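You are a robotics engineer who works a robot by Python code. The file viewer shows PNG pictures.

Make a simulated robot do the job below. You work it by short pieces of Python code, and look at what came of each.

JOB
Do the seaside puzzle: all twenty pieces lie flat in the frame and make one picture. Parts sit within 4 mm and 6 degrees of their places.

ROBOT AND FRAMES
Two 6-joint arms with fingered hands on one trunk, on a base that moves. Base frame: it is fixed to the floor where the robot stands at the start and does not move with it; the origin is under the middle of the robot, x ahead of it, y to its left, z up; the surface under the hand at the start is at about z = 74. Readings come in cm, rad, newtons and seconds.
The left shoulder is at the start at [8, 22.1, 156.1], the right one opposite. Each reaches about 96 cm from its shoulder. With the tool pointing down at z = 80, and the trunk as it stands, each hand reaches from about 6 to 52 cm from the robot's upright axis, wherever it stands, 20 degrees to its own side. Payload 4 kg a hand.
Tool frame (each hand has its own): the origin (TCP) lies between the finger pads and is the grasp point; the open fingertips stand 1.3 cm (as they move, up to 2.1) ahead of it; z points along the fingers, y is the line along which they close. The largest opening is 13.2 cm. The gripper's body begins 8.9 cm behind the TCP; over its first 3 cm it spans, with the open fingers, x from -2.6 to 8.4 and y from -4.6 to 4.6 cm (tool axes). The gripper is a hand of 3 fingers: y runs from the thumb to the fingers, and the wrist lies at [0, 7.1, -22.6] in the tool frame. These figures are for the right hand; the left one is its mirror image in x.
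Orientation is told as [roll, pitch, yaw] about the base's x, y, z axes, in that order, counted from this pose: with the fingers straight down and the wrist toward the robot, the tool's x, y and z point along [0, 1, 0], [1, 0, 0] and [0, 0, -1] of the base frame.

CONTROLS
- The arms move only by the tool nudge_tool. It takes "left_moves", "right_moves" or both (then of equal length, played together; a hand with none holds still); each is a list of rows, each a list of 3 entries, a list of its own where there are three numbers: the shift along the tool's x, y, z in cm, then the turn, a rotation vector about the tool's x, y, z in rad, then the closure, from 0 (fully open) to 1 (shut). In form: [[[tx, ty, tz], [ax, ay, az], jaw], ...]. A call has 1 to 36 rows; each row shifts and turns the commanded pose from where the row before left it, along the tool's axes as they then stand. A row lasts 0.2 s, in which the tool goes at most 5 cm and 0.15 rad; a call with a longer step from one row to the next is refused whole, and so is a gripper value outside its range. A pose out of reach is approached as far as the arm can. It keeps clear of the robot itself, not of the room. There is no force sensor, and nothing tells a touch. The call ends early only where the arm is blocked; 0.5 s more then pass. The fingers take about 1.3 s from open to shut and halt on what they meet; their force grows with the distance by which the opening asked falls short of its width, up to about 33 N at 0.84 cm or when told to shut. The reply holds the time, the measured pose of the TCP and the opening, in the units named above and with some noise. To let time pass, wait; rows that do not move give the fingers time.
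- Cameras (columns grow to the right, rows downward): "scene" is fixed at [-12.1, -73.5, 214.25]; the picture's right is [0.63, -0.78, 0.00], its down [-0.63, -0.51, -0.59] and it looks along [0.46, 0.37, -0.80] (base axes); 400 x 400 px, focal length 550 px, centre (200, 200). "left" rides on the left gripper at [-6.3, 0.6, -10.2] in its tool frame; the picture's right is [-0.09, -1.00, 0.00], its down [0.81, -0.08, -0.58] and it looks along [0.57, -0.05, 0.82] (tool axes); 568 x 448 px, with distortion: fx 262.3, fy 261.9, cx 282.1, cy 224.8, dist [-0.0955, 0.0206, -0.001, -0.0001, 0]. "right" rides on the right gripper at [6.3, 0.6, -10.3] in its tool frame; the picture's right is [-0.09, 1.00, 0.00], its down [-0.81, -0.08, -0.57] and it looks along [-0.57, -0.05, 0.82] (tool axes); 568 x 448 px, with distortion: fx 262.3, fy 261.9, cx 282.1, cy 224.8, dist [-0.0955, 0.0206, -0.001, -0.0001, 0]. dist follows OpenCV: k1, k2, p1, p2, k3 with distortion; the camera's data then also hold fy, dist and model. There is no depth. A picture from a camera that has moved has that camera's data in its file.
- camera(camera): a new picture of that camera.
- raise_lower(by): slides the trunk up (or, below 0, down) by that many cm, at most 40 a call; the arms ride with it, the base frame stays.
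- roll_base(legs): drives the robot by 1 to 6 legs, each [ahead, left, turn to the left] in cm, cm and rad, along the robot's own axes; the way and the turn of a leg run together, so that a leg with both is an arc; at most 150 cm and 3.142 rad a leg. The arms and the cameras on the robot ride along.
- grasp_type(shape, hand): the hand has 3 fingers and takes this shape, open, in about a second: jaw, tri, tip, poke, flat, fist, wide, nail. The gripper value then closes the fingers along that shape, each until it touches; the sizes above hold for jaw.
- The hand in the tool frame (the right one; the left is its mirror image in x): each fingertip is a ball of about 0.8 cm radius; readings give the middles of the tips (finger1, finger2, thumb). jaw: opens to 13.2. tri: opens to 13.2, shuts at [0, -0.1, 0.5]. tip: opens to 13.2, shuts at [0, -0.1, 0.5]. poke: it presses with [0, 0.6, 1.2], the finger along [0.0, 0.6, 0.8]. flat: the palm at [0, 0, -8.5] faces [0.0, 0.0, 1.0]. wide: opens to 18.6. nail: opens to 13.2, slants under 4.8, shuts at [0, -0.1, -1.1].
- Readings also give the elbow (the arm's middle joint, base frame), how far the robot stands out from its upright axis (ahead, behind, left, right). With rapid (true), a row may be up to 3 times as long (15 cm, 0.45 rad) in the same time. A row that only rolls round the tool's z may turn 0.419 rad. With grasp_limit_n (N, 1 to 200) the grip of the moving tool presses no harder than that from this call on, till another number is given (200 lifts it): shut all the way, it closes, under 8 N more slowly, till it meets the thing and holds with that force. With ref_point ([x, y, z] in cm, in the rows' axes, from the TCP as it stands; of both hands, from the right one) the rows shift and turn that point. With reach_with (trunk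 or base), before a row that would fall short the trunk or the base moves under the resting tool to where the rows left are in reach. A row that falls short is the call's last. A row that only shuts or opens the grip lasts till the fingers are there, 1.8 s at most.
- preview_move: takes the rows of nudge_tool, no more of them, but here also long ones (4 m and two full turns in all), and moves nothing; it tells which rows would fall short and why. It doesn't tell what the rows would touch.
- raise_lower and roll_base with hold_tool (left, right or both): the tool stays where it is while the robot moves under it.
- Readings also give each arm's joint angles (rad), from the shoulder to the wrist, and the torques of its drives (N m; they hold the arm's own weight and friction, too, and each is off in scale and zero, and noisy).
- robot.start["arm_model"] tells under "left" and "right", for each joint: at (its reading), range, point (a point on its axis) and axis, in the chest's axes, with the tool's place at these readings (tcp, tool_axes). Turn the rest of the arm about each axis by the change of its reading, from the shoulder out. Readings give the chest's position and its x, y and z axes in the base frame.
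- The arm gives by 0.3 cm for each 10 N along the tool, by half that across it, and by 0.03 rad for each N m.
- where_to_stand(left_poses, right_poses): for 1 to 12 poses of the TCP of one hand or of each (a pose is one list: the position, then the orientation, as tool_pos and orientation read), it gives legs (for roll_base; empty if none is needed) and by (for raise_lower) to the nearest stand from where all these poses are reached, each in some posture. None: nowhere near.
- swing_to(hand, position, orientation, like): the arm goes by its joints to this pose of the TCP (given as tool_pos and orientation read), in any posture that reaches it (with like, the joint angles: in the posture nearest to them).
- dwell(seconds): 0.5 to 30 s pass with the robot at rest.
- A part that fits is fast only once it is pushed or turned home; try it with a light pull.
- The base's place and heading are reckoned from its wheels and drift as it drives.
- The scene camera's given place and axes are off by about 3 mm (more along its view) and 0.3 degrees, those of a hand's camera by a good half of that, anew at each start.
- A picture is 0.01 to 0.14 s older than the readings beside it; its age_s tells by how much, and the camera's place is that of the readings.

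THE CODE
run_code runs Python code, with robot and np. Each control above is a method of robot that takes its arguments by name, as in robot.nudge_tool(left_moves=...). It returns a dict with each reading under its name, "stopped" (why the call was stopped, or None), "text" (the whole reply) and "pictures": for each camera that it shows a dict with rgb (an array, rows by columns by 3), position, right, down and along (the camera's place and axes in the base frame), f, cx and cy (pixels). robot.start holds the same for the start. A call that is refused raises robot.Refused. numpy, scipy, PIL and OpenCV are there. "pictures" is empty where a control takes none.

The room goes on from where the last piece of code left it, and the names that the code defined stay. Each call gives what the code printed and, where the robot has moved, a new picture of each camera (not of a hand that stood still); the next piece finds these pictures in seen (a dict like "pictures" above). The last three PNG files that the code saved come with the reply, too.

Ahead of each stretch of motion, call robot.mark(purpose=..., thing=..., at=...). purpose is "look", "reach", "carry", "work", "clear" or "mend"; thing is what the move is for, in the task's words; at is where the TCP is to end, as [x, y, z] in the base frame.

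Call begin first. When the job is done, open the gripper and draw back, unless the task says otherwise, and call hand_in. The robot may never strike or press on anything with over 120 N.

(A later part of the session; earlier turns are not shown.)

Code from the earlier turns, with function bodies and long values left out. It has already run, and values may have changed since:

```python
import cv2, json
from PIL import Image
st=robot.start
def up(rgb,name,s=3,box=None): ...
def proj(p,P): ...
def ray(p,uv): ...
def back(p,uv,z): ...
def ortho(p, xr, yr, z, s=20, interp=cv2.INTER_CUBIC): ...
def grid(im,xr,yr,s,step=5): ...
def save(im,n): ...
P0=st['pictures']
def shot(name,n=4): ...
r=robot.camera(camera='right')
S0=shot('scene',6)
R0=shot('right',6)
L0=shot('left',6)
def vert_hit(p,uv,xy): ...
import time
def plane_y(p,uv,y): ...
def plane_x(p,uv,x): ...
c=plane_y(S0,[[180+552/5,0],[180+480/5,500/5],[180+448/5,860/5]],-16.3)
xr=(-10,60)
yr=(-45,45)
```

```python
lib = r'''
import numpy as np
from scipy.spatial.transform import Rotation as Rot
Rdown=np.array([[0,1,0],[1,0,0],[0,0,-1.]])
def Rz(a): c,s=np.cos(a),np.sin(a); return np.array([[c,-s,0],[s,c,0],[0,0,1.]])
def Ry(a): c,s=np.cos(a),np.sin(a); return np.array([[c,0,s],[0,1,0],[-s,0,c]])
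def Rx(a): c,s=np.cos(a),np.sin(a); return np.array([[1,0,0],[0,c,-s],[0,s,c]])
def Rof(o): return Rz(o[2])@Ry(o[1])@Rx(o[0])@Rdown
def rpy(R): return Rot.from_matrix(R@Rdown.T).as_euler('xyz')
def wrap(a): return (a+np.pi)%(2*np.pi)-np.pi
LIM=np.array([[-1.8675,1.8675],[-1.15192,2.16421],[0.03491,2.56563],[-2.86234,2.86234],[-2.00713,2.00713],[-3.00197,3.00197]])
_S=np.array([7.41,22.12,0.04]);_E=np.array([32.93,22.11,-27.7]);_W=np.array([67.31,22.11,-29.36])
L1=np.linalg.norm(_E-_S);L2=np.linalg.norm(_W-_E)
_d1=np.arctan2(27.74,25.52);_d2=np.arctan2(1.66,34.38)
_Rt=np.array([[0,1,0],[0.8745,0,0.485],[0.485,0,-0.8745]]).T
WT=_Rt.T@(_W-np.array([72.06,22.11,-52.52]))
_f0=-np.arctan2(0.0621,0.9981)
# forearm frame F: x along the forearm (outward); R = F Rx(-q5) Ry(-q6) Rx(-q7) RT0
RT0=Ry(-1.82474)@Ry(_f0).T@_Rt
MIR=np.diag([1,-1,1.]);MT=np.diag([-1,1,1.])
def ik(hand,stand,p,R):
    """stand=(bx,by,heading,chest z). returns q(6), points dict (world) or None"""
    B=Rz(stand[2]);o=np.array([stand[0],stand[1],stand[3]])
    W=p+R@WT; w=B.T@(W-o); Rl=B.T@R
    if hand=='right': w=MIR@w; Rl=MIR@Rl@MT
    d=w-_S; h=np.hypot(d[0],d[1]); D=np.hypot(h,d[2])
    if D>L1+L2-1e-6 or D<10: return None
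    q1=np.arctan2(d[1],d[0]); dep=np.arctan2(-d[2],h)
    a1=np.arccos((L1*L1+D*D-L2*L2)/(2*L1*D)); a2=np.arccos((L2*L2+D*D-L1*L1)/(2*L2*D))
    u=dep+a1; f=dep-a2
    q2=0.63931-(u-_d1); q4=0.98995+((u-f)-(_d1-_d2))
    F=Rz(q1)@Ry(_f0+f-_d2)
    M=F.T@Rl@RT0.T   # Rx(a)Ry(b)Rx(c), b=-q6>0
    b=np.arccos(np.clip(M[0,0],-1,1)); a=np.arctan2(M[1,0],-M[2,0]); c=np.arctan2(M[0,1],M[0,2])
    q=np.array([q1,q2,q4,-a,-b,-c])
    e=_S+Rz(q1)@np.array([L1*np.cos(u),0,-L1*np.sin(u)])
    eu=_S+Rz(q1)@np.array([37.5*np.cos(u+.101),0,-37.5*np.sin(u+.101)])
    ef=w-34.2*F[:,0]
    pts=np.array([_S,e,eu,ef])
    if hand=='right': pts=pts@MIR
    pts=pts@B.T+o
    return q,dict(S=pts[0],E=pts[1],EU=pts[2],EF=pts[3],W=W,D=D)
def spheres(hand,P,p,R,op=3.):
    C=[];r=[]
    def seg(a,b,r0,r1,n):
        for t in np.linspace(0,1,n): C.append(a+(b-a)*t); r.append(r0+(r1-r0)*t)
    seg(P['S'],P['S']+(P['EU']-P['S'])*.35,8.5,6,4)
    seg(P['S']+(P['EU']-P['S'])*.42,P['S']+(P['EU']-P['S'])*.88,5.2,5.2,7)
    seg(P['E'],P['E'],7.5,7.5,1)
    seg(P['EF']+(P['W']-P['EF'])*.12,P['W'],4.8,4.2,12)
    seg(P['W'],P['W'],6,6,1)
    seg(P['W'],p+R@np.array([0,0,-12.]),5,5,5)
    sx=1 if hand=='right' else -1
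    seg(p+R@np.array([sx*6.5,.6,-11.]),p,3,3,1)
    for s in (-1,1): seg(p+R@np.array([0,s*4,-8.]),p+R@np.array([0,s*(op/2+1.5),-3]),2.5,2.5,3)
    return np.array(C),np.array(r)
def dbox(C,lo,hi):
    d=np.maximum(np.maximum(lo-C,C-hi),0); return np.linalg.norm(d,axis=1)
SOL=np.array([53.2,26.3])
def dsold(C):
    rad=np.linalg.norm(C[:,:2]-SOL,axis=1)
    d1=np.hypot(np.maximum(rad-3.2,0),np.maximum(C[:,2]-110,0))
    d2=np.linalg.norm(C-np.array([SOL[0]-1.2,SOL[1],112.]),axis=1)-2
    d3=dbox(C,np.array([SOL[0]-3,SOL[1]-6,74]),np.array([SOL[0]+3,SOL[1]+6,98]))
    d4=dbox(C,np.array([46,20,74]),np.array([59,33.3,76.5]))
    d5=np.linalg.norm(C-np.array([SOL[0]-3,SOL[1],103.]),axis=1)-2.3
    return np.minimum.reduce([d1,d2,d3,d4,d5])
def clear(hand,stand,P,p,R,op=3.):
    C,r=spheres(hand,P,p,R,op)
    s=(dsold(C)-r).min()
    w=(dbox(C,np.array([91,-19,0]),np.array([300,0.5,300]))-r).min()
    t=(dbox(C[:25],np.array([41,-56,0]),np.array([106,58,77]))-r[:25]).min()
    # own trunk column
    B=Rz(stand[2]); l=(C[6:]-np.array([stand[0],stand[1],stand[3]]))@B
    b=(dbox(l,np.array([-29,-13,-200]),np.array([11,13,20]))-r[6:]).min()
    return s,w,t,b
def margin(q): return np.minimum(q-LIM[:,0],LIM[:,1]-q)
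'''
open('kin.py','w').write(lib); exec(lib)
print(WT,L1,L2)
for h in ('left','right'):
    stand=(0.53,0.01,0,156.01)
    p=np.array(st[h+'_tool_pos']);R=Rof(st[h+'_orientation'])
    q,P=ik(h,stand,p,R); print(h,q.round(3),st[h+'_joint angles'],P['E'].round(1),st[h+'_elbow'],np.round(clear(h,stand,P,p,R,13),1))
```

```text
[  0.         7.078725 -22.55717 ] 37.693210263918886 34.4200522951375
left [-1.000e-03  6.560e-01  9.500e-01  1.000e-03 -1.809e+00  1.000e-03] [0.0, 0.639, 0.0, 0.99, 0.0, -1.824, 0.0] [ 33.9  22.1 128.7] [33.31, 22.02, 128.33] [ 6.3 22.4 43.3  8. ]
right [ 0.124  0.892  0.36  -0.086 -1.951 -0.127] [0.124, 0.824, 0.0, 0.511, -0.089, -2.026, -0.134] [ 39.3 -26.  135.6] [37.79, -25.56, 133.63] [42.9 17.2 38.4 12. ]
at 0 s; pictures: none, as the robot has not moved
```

```python
CX=[89,83,77,71];CY=[47.8,41.4,35,28.6,22.2]
LAY=[['A2','C5','B5','B3','A1'],['C4','D2','C2','D3','B2'],['A5','C3','B1','A4','D4'],['D1','B4','A3','C1','D5']]
CELL={n:(i,j) for i,r in enumerate(LAY) for j,n in enumerate(r)}
G0={'A1':(80,-6,180),'A2':(79,-15.5,-80),'A3':(80,-29.4,152),'A4':(79.4,-37.7,-90),'A5':(79.6,-48,2),
'B1':(69.5,-6,90),'B2':(69.5,-16.5,180),'B3':(69,-25.8,168),'B4':(69,-35.6,-61),'B5':(69.4,-48,0),
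'C1':(59.5,-6,-95),'C2':(59,-18.7,-20),'C3':(59.3,-27.8,180),'C4':(59.4,-38,-4),'C5':(60.4,-49.3,4),
'D1':(48.5,-5,90),'D2':(49,-17,180),'D3':(48,-27.3,-3),'D4':(49.3,-38,-90),'D5':(52,-49.2,68)}
def ok(hand,stand,p,yaw,zs=(0,5),cs=3.0):
    R=Rof([0,0,yaw]); out=None
    for dz in zs:
        pp=p+np.array([0,0,dz]); r=ik(hand,stand,pp,R)
        if r is None: return None
        q,P=r
        if P['D']>70.8 or margin(q).min()<0.1 or abs(q[4])<0.3: return None
        c=clear(hand,stand,P,pp,R)
        if c[0]<cs or c[1]<3 or c[2]<3 or c[3]<1: return None
        if out is None: out=q
    return out
YAWS=np.radians(np.arange(-180,180,20))
def feas(hand,bx,hd,bys,zs):
    F={}
    for n in G0:
        i,j=CELL[n]; pc=np.array([CX[i],CY[j],76.8]); pp=np.array([*G0[n][:2],76.8]); dl=np.radians(G0[n][2])
        A=np.zeros((len(bys),len(zs),len(YAWS)),bool);B=A.copy()
        for a,by in enumerate(bys):
            for b,z in enumerate(zs):
                for c,y in enumerate(YAWS):
                    A[a,b,c]=ok(hand,(bx,by,hd,z),pp,y-dl) is not None
                    B[a,b,c]=ok(hand,(bx,by,hd,z),pc,y) is not None
        F[n]=(A,B)
    return F
t0=time.time()
sy=np.arange(-30,51,10); zs=np.array([110,120,130,140,150,157])
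hd=np.radians(-60); off=(Rz(hd)@np.array([7.41,22.12,0]))
FL=feas('left',9,hd,sy-off[1],zs)
print(time.time()-t0,off)
def show(F):
    print('rows: trunk z, columns: shoulder y',sy,' B=both p=pick c=cell +=each but not same yaw')
    for r in LAY:
        print('   '.join('%-9s'%n for n in r))
        for b in range(len(zs))[::-1]:
            print('   '.join(''.join('B' if (F[n][0][a,b]&F[n][1][a,b]).any() else '+' if F[n][0][a,b].any() and F[n][1][a,b].any() else 'p' if F[n][0][a,b].any() else 'c' if F[n][1][a,b].any() else '.' for a in range(len(sy))) for n in r),zs[b])
show(FL)
```

```text
10.242048978805542 [22.86148193  4.64275176  0.        ]
rows: trunk z, columns: shoulder y [-30 -20 -10   0  10  20  30  40  50]  B=both p=pick c=cell +=each but not same yaw
A2          C5          B5          B3          A1       
.pp......   pp.......   pp.......   pppp.....   ......... 157
ppppp....   ppp......   ppp......   ppppp....   pppppp... 150
pppppp.cc   pppp...cc   pppp...cc   pppBpp..c   ppp++p..c 140
pppppppcc   ppppp..cc   ppppp...c   pp+Bppp.c   pp++pp..c 130
....pppcc   ...pp..cc   ..cpp...c   ..cc.pp.c   pccc.p... 120
.........   ....pp...   ..c.p....   .cc...p..   .cc...... 110
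C4          D2          C2          D3          B2       
pppp.....   ...ppp...   pppppp...   ..ppp....   ppppp.... 157
ppppp..cc   ...ppppcc   ..pppppcc   ..pppp.cc   pppBBp... 150
.pppppccc   ...pppp+c   ...+pppcc   ..B+ppp.c   ppBBBpp.c 140
..pppp.cc   ...pppp++   ..cpppppc   ..B+ppppc   p+BBppp.. 130
....ppp..   .......pp   ..c...pp.   .ccc..ppc   .ccc..p.. 120
......p..   ........p   ..c......   .c.....p.   cc....... 110
A5          C3          B1          A4          D4       
.......cc   ppppp.ccc   pppppp.cc   .........   .pppc.... 157
pp....ccc   ..pppp.cc   pppppppcc   pppc...cc   .p+B+...c 150
ppp....cc   ..pppppcc   ppp+pppcc   pp++....c   .+BBBp..c 140
pppp...cc   ..pppppcc   pp+ppp.cc   pp++p...c   .+++ppp.. 130
.ppp.....   .....ppp.   ..c......   .c+pp....   .cc.ppp.. 120
...pp....   ......pp.   .........   .c..pp...   ......p.. 110
D1          B4          A3          C1          D5       
....ppBcc   ppp...ccc   .......cc   pppppppcc   pppcc.... 157
....ppBBc   pppp..ccc   ppp....cc   ppccpppBc   ppBBc...c 150
....ppBBB   ppppp..cc   ppppp..cc   p.c..pppc   pBBBp.... 140
....ppBBB   pppppp.cc   pppppp.cc   p.c..pppc   p+BBp.... 130
........p   ....pp...   ...ppp...   ..c......   .c.ppp... 120
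.........   .....pp..   .....pp..   .........   .....p... 110
at 0 s; pictures: none, as the robot has not moved
```

```python
SOL0=SOL.copy()
_ds=dsold
def dsold(C): return np.full(len(C),99.)
F2=feas('left',9,hd,sy-off[1],zs); print('no soldier');show(F2)
dsold=_ds
hd2=np.radians(90); off2=(Rz(hd2)@np.array([7.41,-22.12,0])); print(off2)
F3=feas('right',13.5,hd2,sy-off2[1],zs); print('right, heading 90');show(F3)
```

```text
no soldier
rows: trunk z, columns: shoulder y [-30 -20 -10   0  10  20  30  40  50]  B=both p=pick c=cell +=each but not same yaw
A2          C5          B5          B3          A1       
.pp......   pp.......   pp.......   pppp.....   ......... 157
ppppp....   ppp......   ppp......   ppppp....   pppppp... 150
ppppp+ccc   pppp.cccc   ppppccccc   pppBBBccc   ppp++++cc 140
pppp+BBcc   pppBBcccc   pppBBcccc   pp+BBBBcc   pp++++++c 130
....BBB+c   ...BBcccc   ..cBBcccc   ..cccBBcc   pcccc+++c 120
...cc.pp.   ...c+p...   ..ccp....   .cc...pp.   .cc....pp 110
C4          D2          C2          D3          B2       
pppp.....   ...ppp...   pppppp...   ..ppp....   ppppp.... 157
ppppp.ccc   ...ppBBcc   ..pppBBcc   ..ppBBccc   pppBB+cc. 150
.pppB+ccc   ...p+BBBc   ...BBBBBc   ..BBBBBcc   ppBBBBBcc 140
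..p+BBccc   ...++BBBB   ..cBBBBBc   ..BBBBBBc   p+BBBBB+c 130
...cBBp..   ...ccc.pp   ..ccc.ppp   .ccc..ppc   .ccc..ppc 120
...c..p..   ..cc....p   ..c....pp   .c.....p.   cc.....pp 110
A5          C3          B1          A4          D4       
.......cc   ppppp.ccc   ppppp+ccc   .....ccc.   .pppccc.. 157
pp...cccc   ..ppBBccc   ppppBBBcc   pppcccccc   .p+B+cccc 150
ppp.ccccc   ..pBBBBcc   pppBBBBBc   pp+Bccccc   .+BBBBccc 140
ppppccccc   ..pBBBBcc   pp+BBBBBB   pp+B+cccc   .++++B+cc 130
.pp+c....   ...ccppp.   ..cc...pp   .c++p....   .cc.ppp.. 120
...+p....   ......pp.   ........p   .c..pp...   ......p.. 110
D1          B4          A3          C1          D5       
....ppBcc   ppp..cccc   ....ccccc   ppppBBBcc   pppccccc. 157
....+BBBc   ppppccccc   pppcccccc   ppccBBBBc   ppBBccccc 150
....BBBBB   ppp++cccc   pppBBcccc   p.cccBBBB   pBBBBcccc 140
....BBBBB   ppp+++ccc   pppBBBccc   p.cccBBBB   p+BBBcccc 130
........p   ...cpp...   ...ppp...   ..c.....p   .c.ppp... 120
.........   .....pp..   .....pp..   .........   .....p... 110
[22.12  7.41  0.  ]
right, heading 90
rows: trunk z, columns: shoulder y [-30 -20 -10   0  10  20  30  40  50]  B=both p=pick c=cell +=each but not same yaw
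A2          C5          B5          B3          A1       
ppp......   .........   .........   pp.......   .ppp..... 157
pppp...cc   .......cc   .......c.   pp.......   pppp+.... 150
pppp..ccc   .......cc   ...c...cc   p..c.....   pp+BB.... 140
pppp...cc   .......cc   ..c.....c   ..cc.....   p+BBp.... 130
.......c.   ........c   ..c.....c   .ccc.....   .ccc..... 120
.........   .........   .cc......   .cc......   cc....... 110
C4          D2          C2          D3          B2       
........c   .......c.   p......c.   .........   ppp...... 157
.......cc   .......cc   .......cc   ...cc..c.   pppcc.... 150
.......cc   .......cc   ...c...cc   ..cc.....   p+Bcc.... 140
.......cc   .......cc   ..c.....c   .ccc.....   +ccc..... 130
.........   .........   .cc......   .ccc.....   ccc...... 120
.........   .........   .cc......   cc.......   c........ 110
A5          C3          B1          A4          D4       
......ccc   ......ccc   pppp...c.   p......c.   ...cc.... 157
......ccc   .......cc   ppp+...cc   p..cc..c.   ..ccc.... 150
.......cc   .......cc   pp+c...cc   pccc.....   .cccc.... 140
.......cc   ..c....cc   p+c....cc   pccc.....   cccc..... 130
.........   .........   .cc......   ccc......   cc....... 120
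.........   .c.......   .c.......   c........   c........ 110
D1          B4          A3          C1          D5       
p.....ccc   p.....ccc   pp.....c.   pp.c...c.   ...cc.... 157
p.....ccc   p.....ccc   pp.....c.   p.cc...c.   .cccc.... 150
.......cc   .......cc   ppc....c.   pcc......   cccc..... 140
.......cc   ........c   pB.....c.   ccc......   cccc..... 130
.........   .........   cc.......   cc.......   cc....... 120
.........   .........   c........   c........   ......... 110
at 0 s; pictures: none, as the robot has not moved
```

```python
xr=(-80,140);yr=(-190,190)
a=ortho(S0,xr,yr,0,3.5);b=ortho(R0,xr,yr,0,3.5);c=ortho(L0,xr,yr,0,3.5)
m=np.where((a.sum(2,keepdims=True)>0),a,np.where(b.sum(2,keepdims=True)>0,b,c))
save(grid(m,xr,yr,3.5,20),'o1.png')
save(grid(np.where(b.sum(2,keepdims=True)>0,b,c),xr,yr,3.5,20),'o2.png')
SY=np.arange(-35,56,5); ZS=np.arange(115,156,5); YW=np.radians(np.arange(-180,180,15))
def pose_cost(hand,stand,p,yaw):
    R=Rof([0,0,yaw]); c=0
    for dz in (0,7):
        pp=p+np.array([0,0,dz]); r=ik(hand,stand,pp,R)
        if r is None: return np.inf,None
        q,P=r; mg=margin(q).min()
        if P['D']>70.6 or mg<0.1 or abs(q[4])<0.35: return np.inf,None
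        cl=clear(hand,stand,P,pp,R)
        if cl[0]<3 or cl[1]<3 or cl[2]<3 or cl[3]<1: return np.inf,None
        c+=max(0,P['D']-69)*.5+max(0,.2-mg)*5+max(0,5-cl[0])*.5+max(0,5-cl[1])*.3+max(0,.6-abs(q[4]))*2
        if dz==0:q0=q
    return c,q0
def tables(hd,bx):
    off=Rz(hd)@np.array([7.41,22.12,0]); T={}
    for n in G0:
        i,j=CELL[n]; pc=np.array([CX[i],CY[j],76.8]); pp=np.array([*G0[n][:2],76.8]); dl=np.radians(G0[n][2])
        out=[]
        for p,d in ((pp,dl),(pc,0)):
            A=np.full((len(SY),len(ZS),len(YW)),np.inf);Q=np.zeros(A.shape)
            for a,s in enumerate(SY):
                for b,z in enumerate(ZS):
                    if np.linalg.norm(p+[0,0,22.6]-np.array([bx+off[0],s,z]))>78: continue
                    for c,y in enumerate(YW):
                        A[a,b,c],q=pose_cost('left',(bx,s-off[1],hd,z),p,y-d)
                        if q is not None: Q[a,b,c]=q[5]
            out.append((A,Q))
        T[n]=out
    return T
t0=time.time(); T58=tables(np.radians(-58),8.8); print(time.time()-t0)
```

```text
44.99722361564636
at 0 s; pictures: o1.png, o2.png
```

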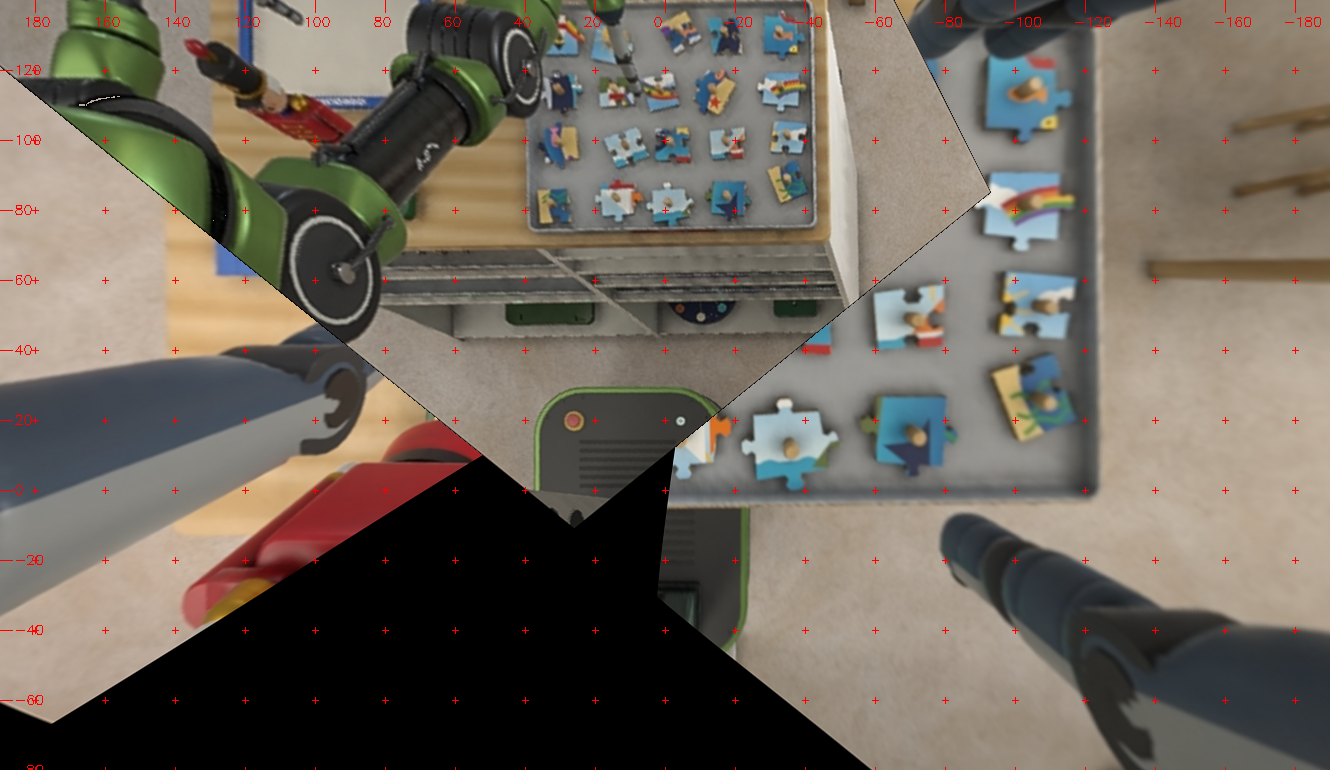

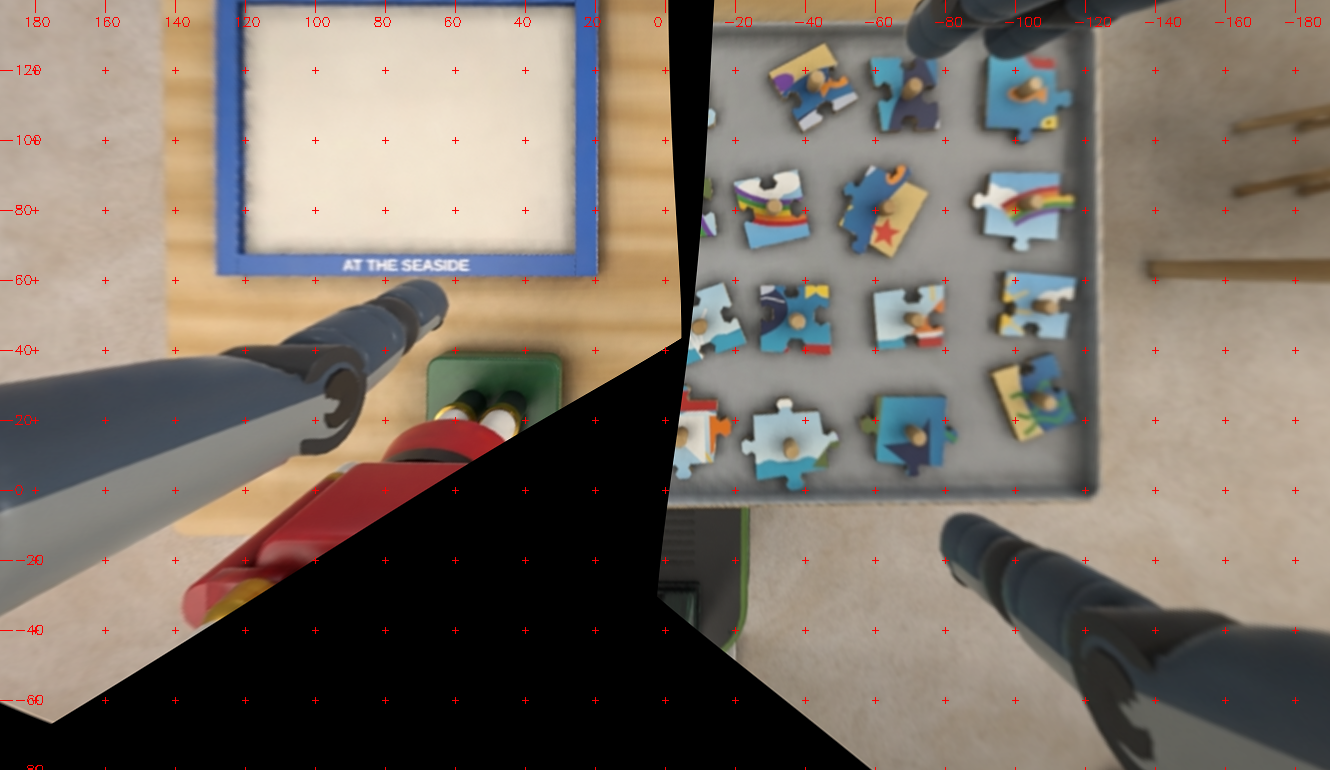

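```python
NS,NZ,NY=len(SY),len(ZS),len(YW)
sg,zg=np.meshgrid(SY,ZS,indexing='ij'); sg=sg.ravel();zg=zg.ravel()
ZC=155
def standcost(cross):
    dy=np.abs(sg[:,None]-sg[None]); dz=np.abs(zg[:,None]-zg[None])
    c=(dy>0)*2.5+dy*.06
    if not cross: return c+(dz>0)*1.2+dz*.08
    u=(ZC-zg)[:,None];d=(ZC-zg)[None]
    return c+(u>0)*1.2+u*.08+(d>0)*1.2+d*.08+2
SC=[standcost(0),standcost(1)]
def side(n,k):
    # True where the arm lies left of the soldier
    if k==0: return np.zeros(NS*NZ,bool)
    i,j=CELL[n]; t=(SOL[0]-31.5)/(CX[i]-31.5)
    return sg+(CY[j]-sg)*t>SOL[1]
def dp(order,T):
    V=None;bp=[];prev=None
    for n in order:
        for k in (0,1):
            A,Q=T[n][k];A=A.reshape(-1,NY);Q=Q.reshape(-1,NY); sd=side(n,k)
            ok_=np.argwhere(np.isfinite(A)); s,y=ok_.T
            cur=dict(s=s,y=y,q=Q[s,y],sd=sd[s])
            if V is None: V=A[s,y]+np.abs(cur['q'])*.5+(155-zg[s])*.05; bp.append((cur,None))
            else:
                cr=prev['sd'][:,None]!=cur['sd'][None]
                C=np.where(cr,SC[1][prev['s']][:,s],SC[0][prev['s']][:,s])+np.abs(prev['q'][:,None]-cur['q'][None])*.7
                if k==1: C=np.where(prev['y'][:,None]==y[None],C,np.inf)
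                C=C+V[:,None]; b=C.argmin(0); V=C.min(0)+A[s,y]; bp.append((cur,b))
            prev=cur
    i=V.argmin(); tot=V[i]; out=[]
    for cur,b in bp[::-1]:
        out.append((sg[cur['s'][i]],zg[cur['s'][i]],round(np.degrees(YW[cur['y'][i]])),round(np.degrees(cur['q'][i])),cur['sd'][i]))
        if b is not None:i=b[i]
    return tot,out[::-1]
order=[LAY[i][j] for j in (4,3,2,1,0) for i in (3,2,1,0)]
tot,pl=dp(order,T58);print(tot)
for k,n in enumerate(order): print(n,CELL[n],[int(v) for v in pl[2*k]],[int(v) for v in pl[2*k+1]])
```

```text
209.21685528700053
D5 (3, 4) [-5, 145, -75, -65, 0] [-5, 145, -75, -91, 0]
D4 (2, 4) [-5, 145, -75, 67, 0] [-5, 145, -75, -85, 0]
B2 (1, 4) [-5, 145, -120, 67, 0] [-5, 145, -120, -124, 0]
A1 (0, 4) [-5, 145, 105, -61, 0] [-5, 125, 105, 77, 0]
C1 (3, 3) [-5, 155, -45, 38, 0] [-5, 145, -45, -68, 0]
A4 (2, 3) [-5, 135, -45, 71, 0] [-5, 135, -45, -75, 0]
D3 (1, 3) [-5, 140, -165, -93, 0] [-5, 140, -165, 150, 0]
B3 (0, 3) [-5, 140, -120, 91, 0] [0, 135, -120, -132, 0]
A3 (3, 2) [0, 135, -45, -160, 0] [-10, 135, -45, -82, 0]
B1 (2, 2) [-10, 125, -45, -139, 0] [-10, 125, -45, -86, 0]
C2 (1, 2) [-10, 155, -105, -48, 0] [-10, 130, -105, -133, 0]
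B5 (0, 2) [-10, 140, -120, -65, 0] [-10, 120, -120, -151, 0]
B4 (3, 1) [-10, 155, 120, -109, 0] [30, 155, 120, 73, 1]
C3 (2, 1) [5, 155, -120, 76, 0] [45, 155, -120, -79, 1]
D2 (1, 1) [15, 155, 165, 33, 0] [40, 150, 165, 146, 1]
C5 (0, 1) [-15, 155, 120, 144, 0] [40, 140, 120, 101, 1]
D1 (3, 0) [40, 155, 165, 105, 0] [40, 155, 165, 123, 1]
A5 (2, 0) [-35, 155, 150, 132, 0] [40, 155, 150, 103, 1]
C4 (1, 0) [0, 155, 90, 111, 0] [35, 140, 90, 67, 1]
A2 (0, 0) [-5, 155, 75, 145, 0] [55, 135, 75, 74, 1]
at 0 s; pictures: none, as the robot has not moved
```

```python
def patch(p,c,ang,z,half=5.5,s=30,interp=cv2.INTER_CUBIC):
    # patch whose up is the direction ang (rad, from +x); pixel (r,k): local a (up), b (left)
    n=int(2*half*s); t=half-(np.arange(n)+.5)/s
    A,B=np.meshgrid(t,t,indexing='ij')
    X=c[0]+np.cos(ang)*A-np.sin(ang)*B; Y=c[1]+np.sin(ang)*A+np.cos(ang)*B
    uv=proj(p,np.stack([X,Y,np.full_like(X,z)],-1)).astype(np.float32)
    return cv2.remap(np.ascontiguousarray(p['rgb']),uv[...,0],uv[...,1],interp)
rows=[]
for r in LAY:
    row=[]
    for n in r:
        g=G0[n]
        if int(n[1])>=3: im=patch(R0,g[:2],-np.radians(g[2]),75,4.8,28)
        else: im=patch(S0,(g[0]+.3,g[1]),-np.radians(g[2]),75,4.8,28)
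        im=im.copy();cv2.putText(im,n,(4,18),0,.6,(255,0,0),2);row.append(im)
    rows.append(np.hstack(row))
save(np.vstack(rows),'o1.png')
```

```text
at 0 s; pictures: o1.png
```

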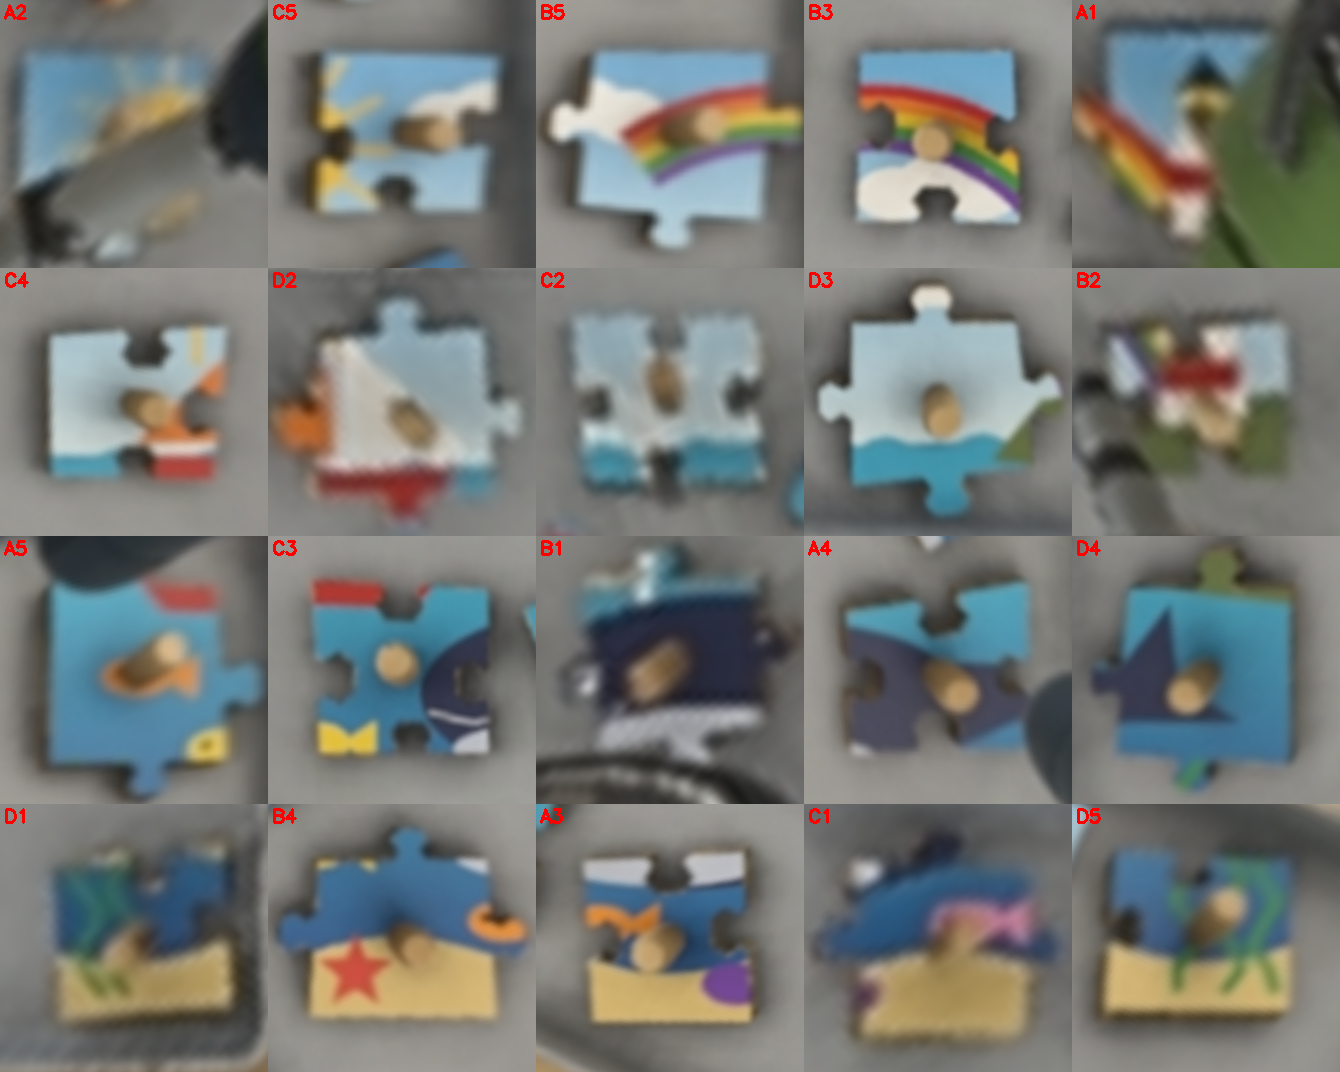

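```python
from scipy.spatial.transform import Slerp
import pickle
LOG=[]; cur=dict(st)
def upd(r):
    global cur
    for k,v in r.items():
        if k not in ('pictures','text'): cur[k]=v
    LOG.append({k:v for k,v in r.items() if k!='pictures'})
    if r.get('stopped'): print('STOPPED',r['stopped'])
    return r
def pose(h='left'): return np.array(cur[h+'_tool_pos'],float),Rof(cur[h+'_orientation'])
def rows_from(p0,R0_,poses,jaws):
    rows=[];p,R=p0,R0_
    for (p1,R1),j in zip(poses,jaws):
        rows.append([(R.T@(p1-p)).round(4).tolist(),Rot.from_matrix(R.T@R1).as_rotvec().round(5).tolist(),float(j)]); p,R=p1,R1
    return rows
def ease(n):
    v=np.minimum(1,np.minimum(np.arange(1,n+1),np.arange(n,0,-1))/2.2); return np.cumsum(v)/v.sum()
p0,Rr=pose('right'); p1=np.array([42,-25,95.]); R1=Rof([0,-.9,0])
ts=ease(9); sl=Slerp([0,1],Rot.from_matrix([Rr,R1]))
poses=[(p0+(p1-p0)*t,sl(min(1,t)).as_matrix()) for t in ts]
rows=rows_from(p0,Rr,poses,[0]*9)
print(robot.preview_move(right_moves=rows)['text'])
for p,R in poses: print(ik('right',(0.53,0,0,156),p,R)[0].round(2))
a=robot.camera(camera='left');b=robot.camera(camera='left');print(a.keys(),np.abs(a['pictures']['left']['rgb'].astype(float)-b['pictures']['left']['rgb']).mean())
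```

```text
right hand would fall short: row 1, 2, 3, 4, 5, 6, 7, 8, 9 (row 1: joint 5 at its end (1 is at the shoulder); short by 1.3 cm and 0.052 rad; another posture of the arm reaches the last pose; with reach_with the robot looks for a place from which the rows are in reach)
right fingertips at the last pose, as now bent (base frame): [[46.7, -23.7, 100.7], [46.7, -26.1, 100.7], [37.4, -24.9, 89.1]]
[ 0.12  0.7   0.73 -0.09 -2.08 -0.14]
[ 0.12  0.49  1.08 -0.08 -2.12 -0.15]
[ 0.13  0.32  1.34 -0.06 -2.09 -0.14]
[ 0.13  0.16  1.54 -0.04 -2.02 -0.14]
[ 0.13  0.02  1.7  -0.03 -1.91 -0.14]
[ 0.13 -0.13  1.82 -0.01 -1.76 -0.13]
[ 0.13 -0.27  1.9   0.01 -1.59 -0.13]
[ 0.14 -0.4   1.94  0.02 -1.4  -0.14]
[ 0.14 -0.45  1.95  0.03 -1.3  -0.14]
dict_keys(['stopped', 'text', 'taken', 'pictures']) 10.251904657109323
at 0 s; pictures: scene
```

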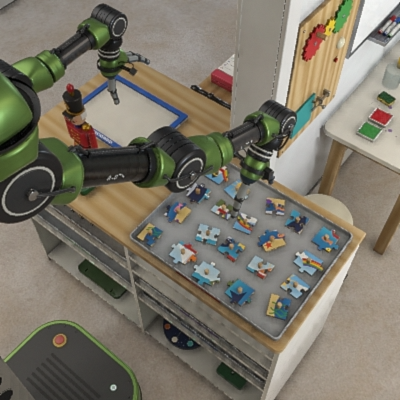

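```python
print(a['pictures']['left']['rgb'].mean((0,1)),b['pictures']['left']['rgb'].mean((0,1)),a['taken'])
W0=p0+Rr@WT; W1=np.array([28,-24,113.]); R1=Rof([0,-.8,0]); sl=Slerp([0,1],Rot.from_matrix([Rr,R1]))
ts=ease(11)
poses=[]
for k,t in enumerate(ts):
    R=sl(min(1,(k+1)/7.5)).as_matrix(); tt=t**1.3
    poses.append((W0+(W1-W0)*tt-R@WT,R))
rows=rows_from(p0,Rr,poses,[0]*len(ts))
print(max(np.linalg.norm(r[0]) for r in rows),np.round([p for p,R in poses],1))
pv=robot.preview_move(right_moves=rows);print(pv['text'],pv.keys())
```

```text
[152.72352474 136.13515075 122.44047095] [141.41344159 125.94605917 113.18467838] 
5.474440987900043 [[ 65.  -29.8  98. ]
 [ 65.  -29.4  97.2]
 [ 64.1 -28.9  96.4]
 [ 62.6 -28.4  95.8]
 [ 60.8 -27.8  95.4]
 [ 58.7 -27.2  95.2]
 [ 56.1 -26.5  95.2]
 [ 52.1 -25.8  94.7]
 [ 46.8 -25.   93.7]
 [ 41.8 -24.4  92.7]
 [ 39.2 -24.   92.2]]
every row is in reach
right fingertips at the last pose, as now bent (base frame): [[44.5, -22.7, 97.4], [44.5, -25.1, 97.4], [34.1, -23.9, 86.7]] dict_keys(['stopped', 'text', 'every row is in reach', 'right fingertips at the last pose, as now bent (base frame)', 'pictures'])
at 0 s; pictures: scene
```

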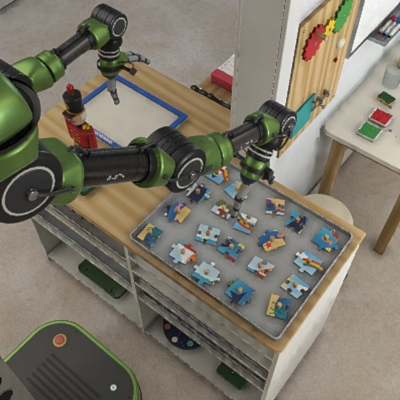

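```python
ts=ease(12); poses=[]
for k,t in enumerate(ts):
    R=sl(min(1,(k+1)/9)).as_matrix(); poses.append((W0+(W1-W0)*t**1.2-R@WT,R))
rows=rows_from(p0,Rr,poses,[0]*len(ts)); print(max(np.linalg.norm(r[0]) for r in rows))
assert 'every row is in reach' in robot.preview_move(right_moves=rows)['text']
robot.mark(purpose='clear',thing='idle right hand, before the base turns',at=poses[-1][0].round(1).tolist())
r=upd(robot.nudge_tool(right_moves=rows)); print(r['text'])
HD=np.radians(-58); BX=8.3; OFF=Rz(HD)@np.array([7.41,22.12,0])
b=np.array(cur['robot x, y, heading']); d=Rz(HD).T@np.array([BX-b[0],-5-OFF[1]-b[1],0])
robot.mark(purpose='reach',thing='puzzle pieces in the tray',at=[65.5,-60.5,103])
r=upd(robot.roll_base(legs=[[0,0,float(HD-b[2])],[float(d[0]),float(d[1]),0]])); print(r['text'])
```

```text
4.701545322550873
t: 4.0
left_tool_pos: [72.82, 22.06, 103.1]
left_orientation: [-0.001, -0.498, 0.001]
left_opening: 13.16
left_shape: jaw
left_fingertips: [[-1.21, 7.4, 0.46], [1.16, 7.4, 0.48], [0.02, -7.48, 0.41]]
left_joint angles: [0.0, 0.648, 0.0, 0.972, 0.0, -1.819, 0.0]
left_joint torques: [0.59, 17.76, -0.49, 8.71, -0.1, 0.04, 0.13]
left_elbow: [33.65, 21.85, 128.78]
right_tool_pos: [39.09, -23.94, 92.35]
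right_orientation: [0.007, -0.799, -0.006]
right_opening: 13.17
right_shape: jaw
right_fingertips: [[1.19, 7.41, 0.52], [-1.14, 7.34, 0.53], [0.07, -7.49, 0.38]]
right_joint angles: [0.101, -0.476, 0.0, 1.93, 0.016, -1.349, -0.103]
right_joint torques: [-0.44, -3.03, -0.68, 7.26, 0.04, 0.63, 0.34]
right_elbow: [-5.67, -20.59, 120.96]
right joints allow a turn about the tool's z of: [0.698, -2.793]
trunk travel left (down, up): [-81.3, 2.7]
robot x, y, heading: [0.21, 0.06, -0.004]
stands out: [80.7, 29.0, 29.3, 29.9]
chest position: [0.25, 0.06, 156.03]
chest axes: [[1.0, 0.0, -0.0021], [0.0, 1.0, 0.0], [0.0021, 0.0, 1.0]]
t: 8.8
left_tool_pos: [65.32, -60.23, 103.11]
left_orientation: [0.0, -0.499, -1.01]
left_opening: 13.16
left_shape: jaw
left_fingertips: [[-1.21, 7.4, 0.46], [1.16, 7.4, 0.48], [0.02, -7.48, 0.41]]
left_joint angles: [0.0, 0.648, 0.0, 0.972, 0.0, -1.819, 0.0]
left_joint torques: [0.14, 18.88, -0.09, 8.01, -0.16, 0.04, 0.09]
left_elbow: [44.46, -27.25, 128.48]
right_tool_pos: [8.47, -56.13, 92.36]
right_orientation: [0.004, -0.801, -1.016]
right_opening: 13.17
right_shape: jaw
right_fingertips: [[1.19, 7.41, 0.52], [-1.14, 7.34, 0.53], [0.07, -7.49, 0.38]]
right_joint angles: [0.101, -0.478, 0.0, 1.93, 0.016, -1.349, -0.103]
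right_joint torques: [-0.31, -1.87, -0.59, 6.7, 0.07, 0.65, 0.34]
right_elbow: [-12.61, -16.71, 121.01]
trunk travel left (down, up): [-81.3, 2.7]
robot x, y, heading: [7.9, -10.54, -1.008]
stands out: [80.6, 29.0, 29.2, 29.9]
chest position: [8.0, -10.54, 156.09]
chest axes: [[0.5319, -0.8468, -0.0009], [0.8468, 0.5319, 0.0001], [0.0004, -0.0008, 1.0]]
at 9 s; pictures: scene, right, left
```

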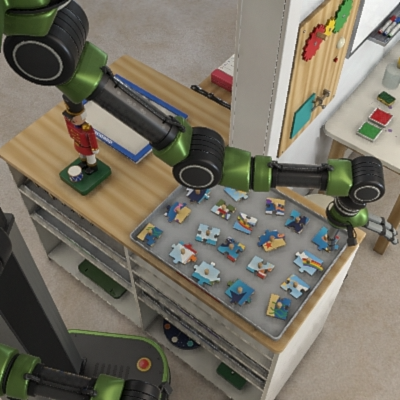

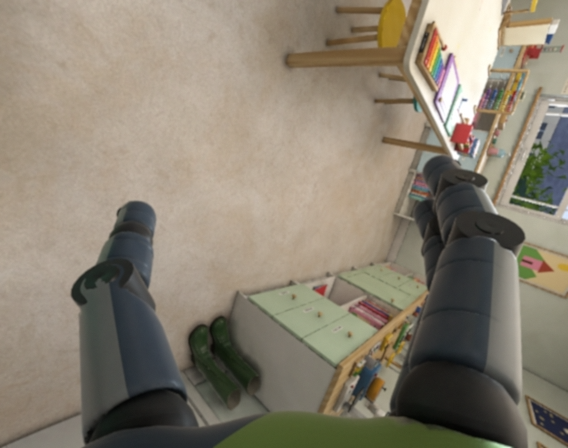

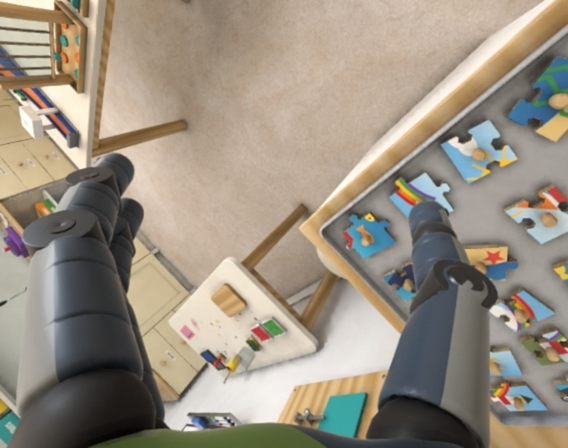

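```python
S1=shot('scene',6); L1=shot('left',6)
xr=(40,92);yr=(-58,2)
save(grid(ortho(L1,xr,yr,75,20),xr,yr,20),'o1.png')
save(grid(ortho(R0,xr,yr,75,20),xr,yr,20),'o2.png')
up(S1['rgb'],'s2.png',4,(0,60,300,400))
print(cur['left_joint angles'],ik('left',(8.0,-10.54,-1.010,156.09),*pose())[0].round(3))
```

```text
Traceback (most recent call last):
  File "code14", line 7, in <module>
    print(cur['left_joint angles'],ik('left',(8.0,-10.54,-1.010,156.09),*pose())[0].round(3))
                                   ~~^^^^^^^^^^^^^^^^^^^^^^^^^^^^^^^^^^^^^^^^^^^
TypeError: unsupported operand type(s) for +: 'dict' and 'float'
at 9 s; pictures: o1.png, o2.png, s2.png
```

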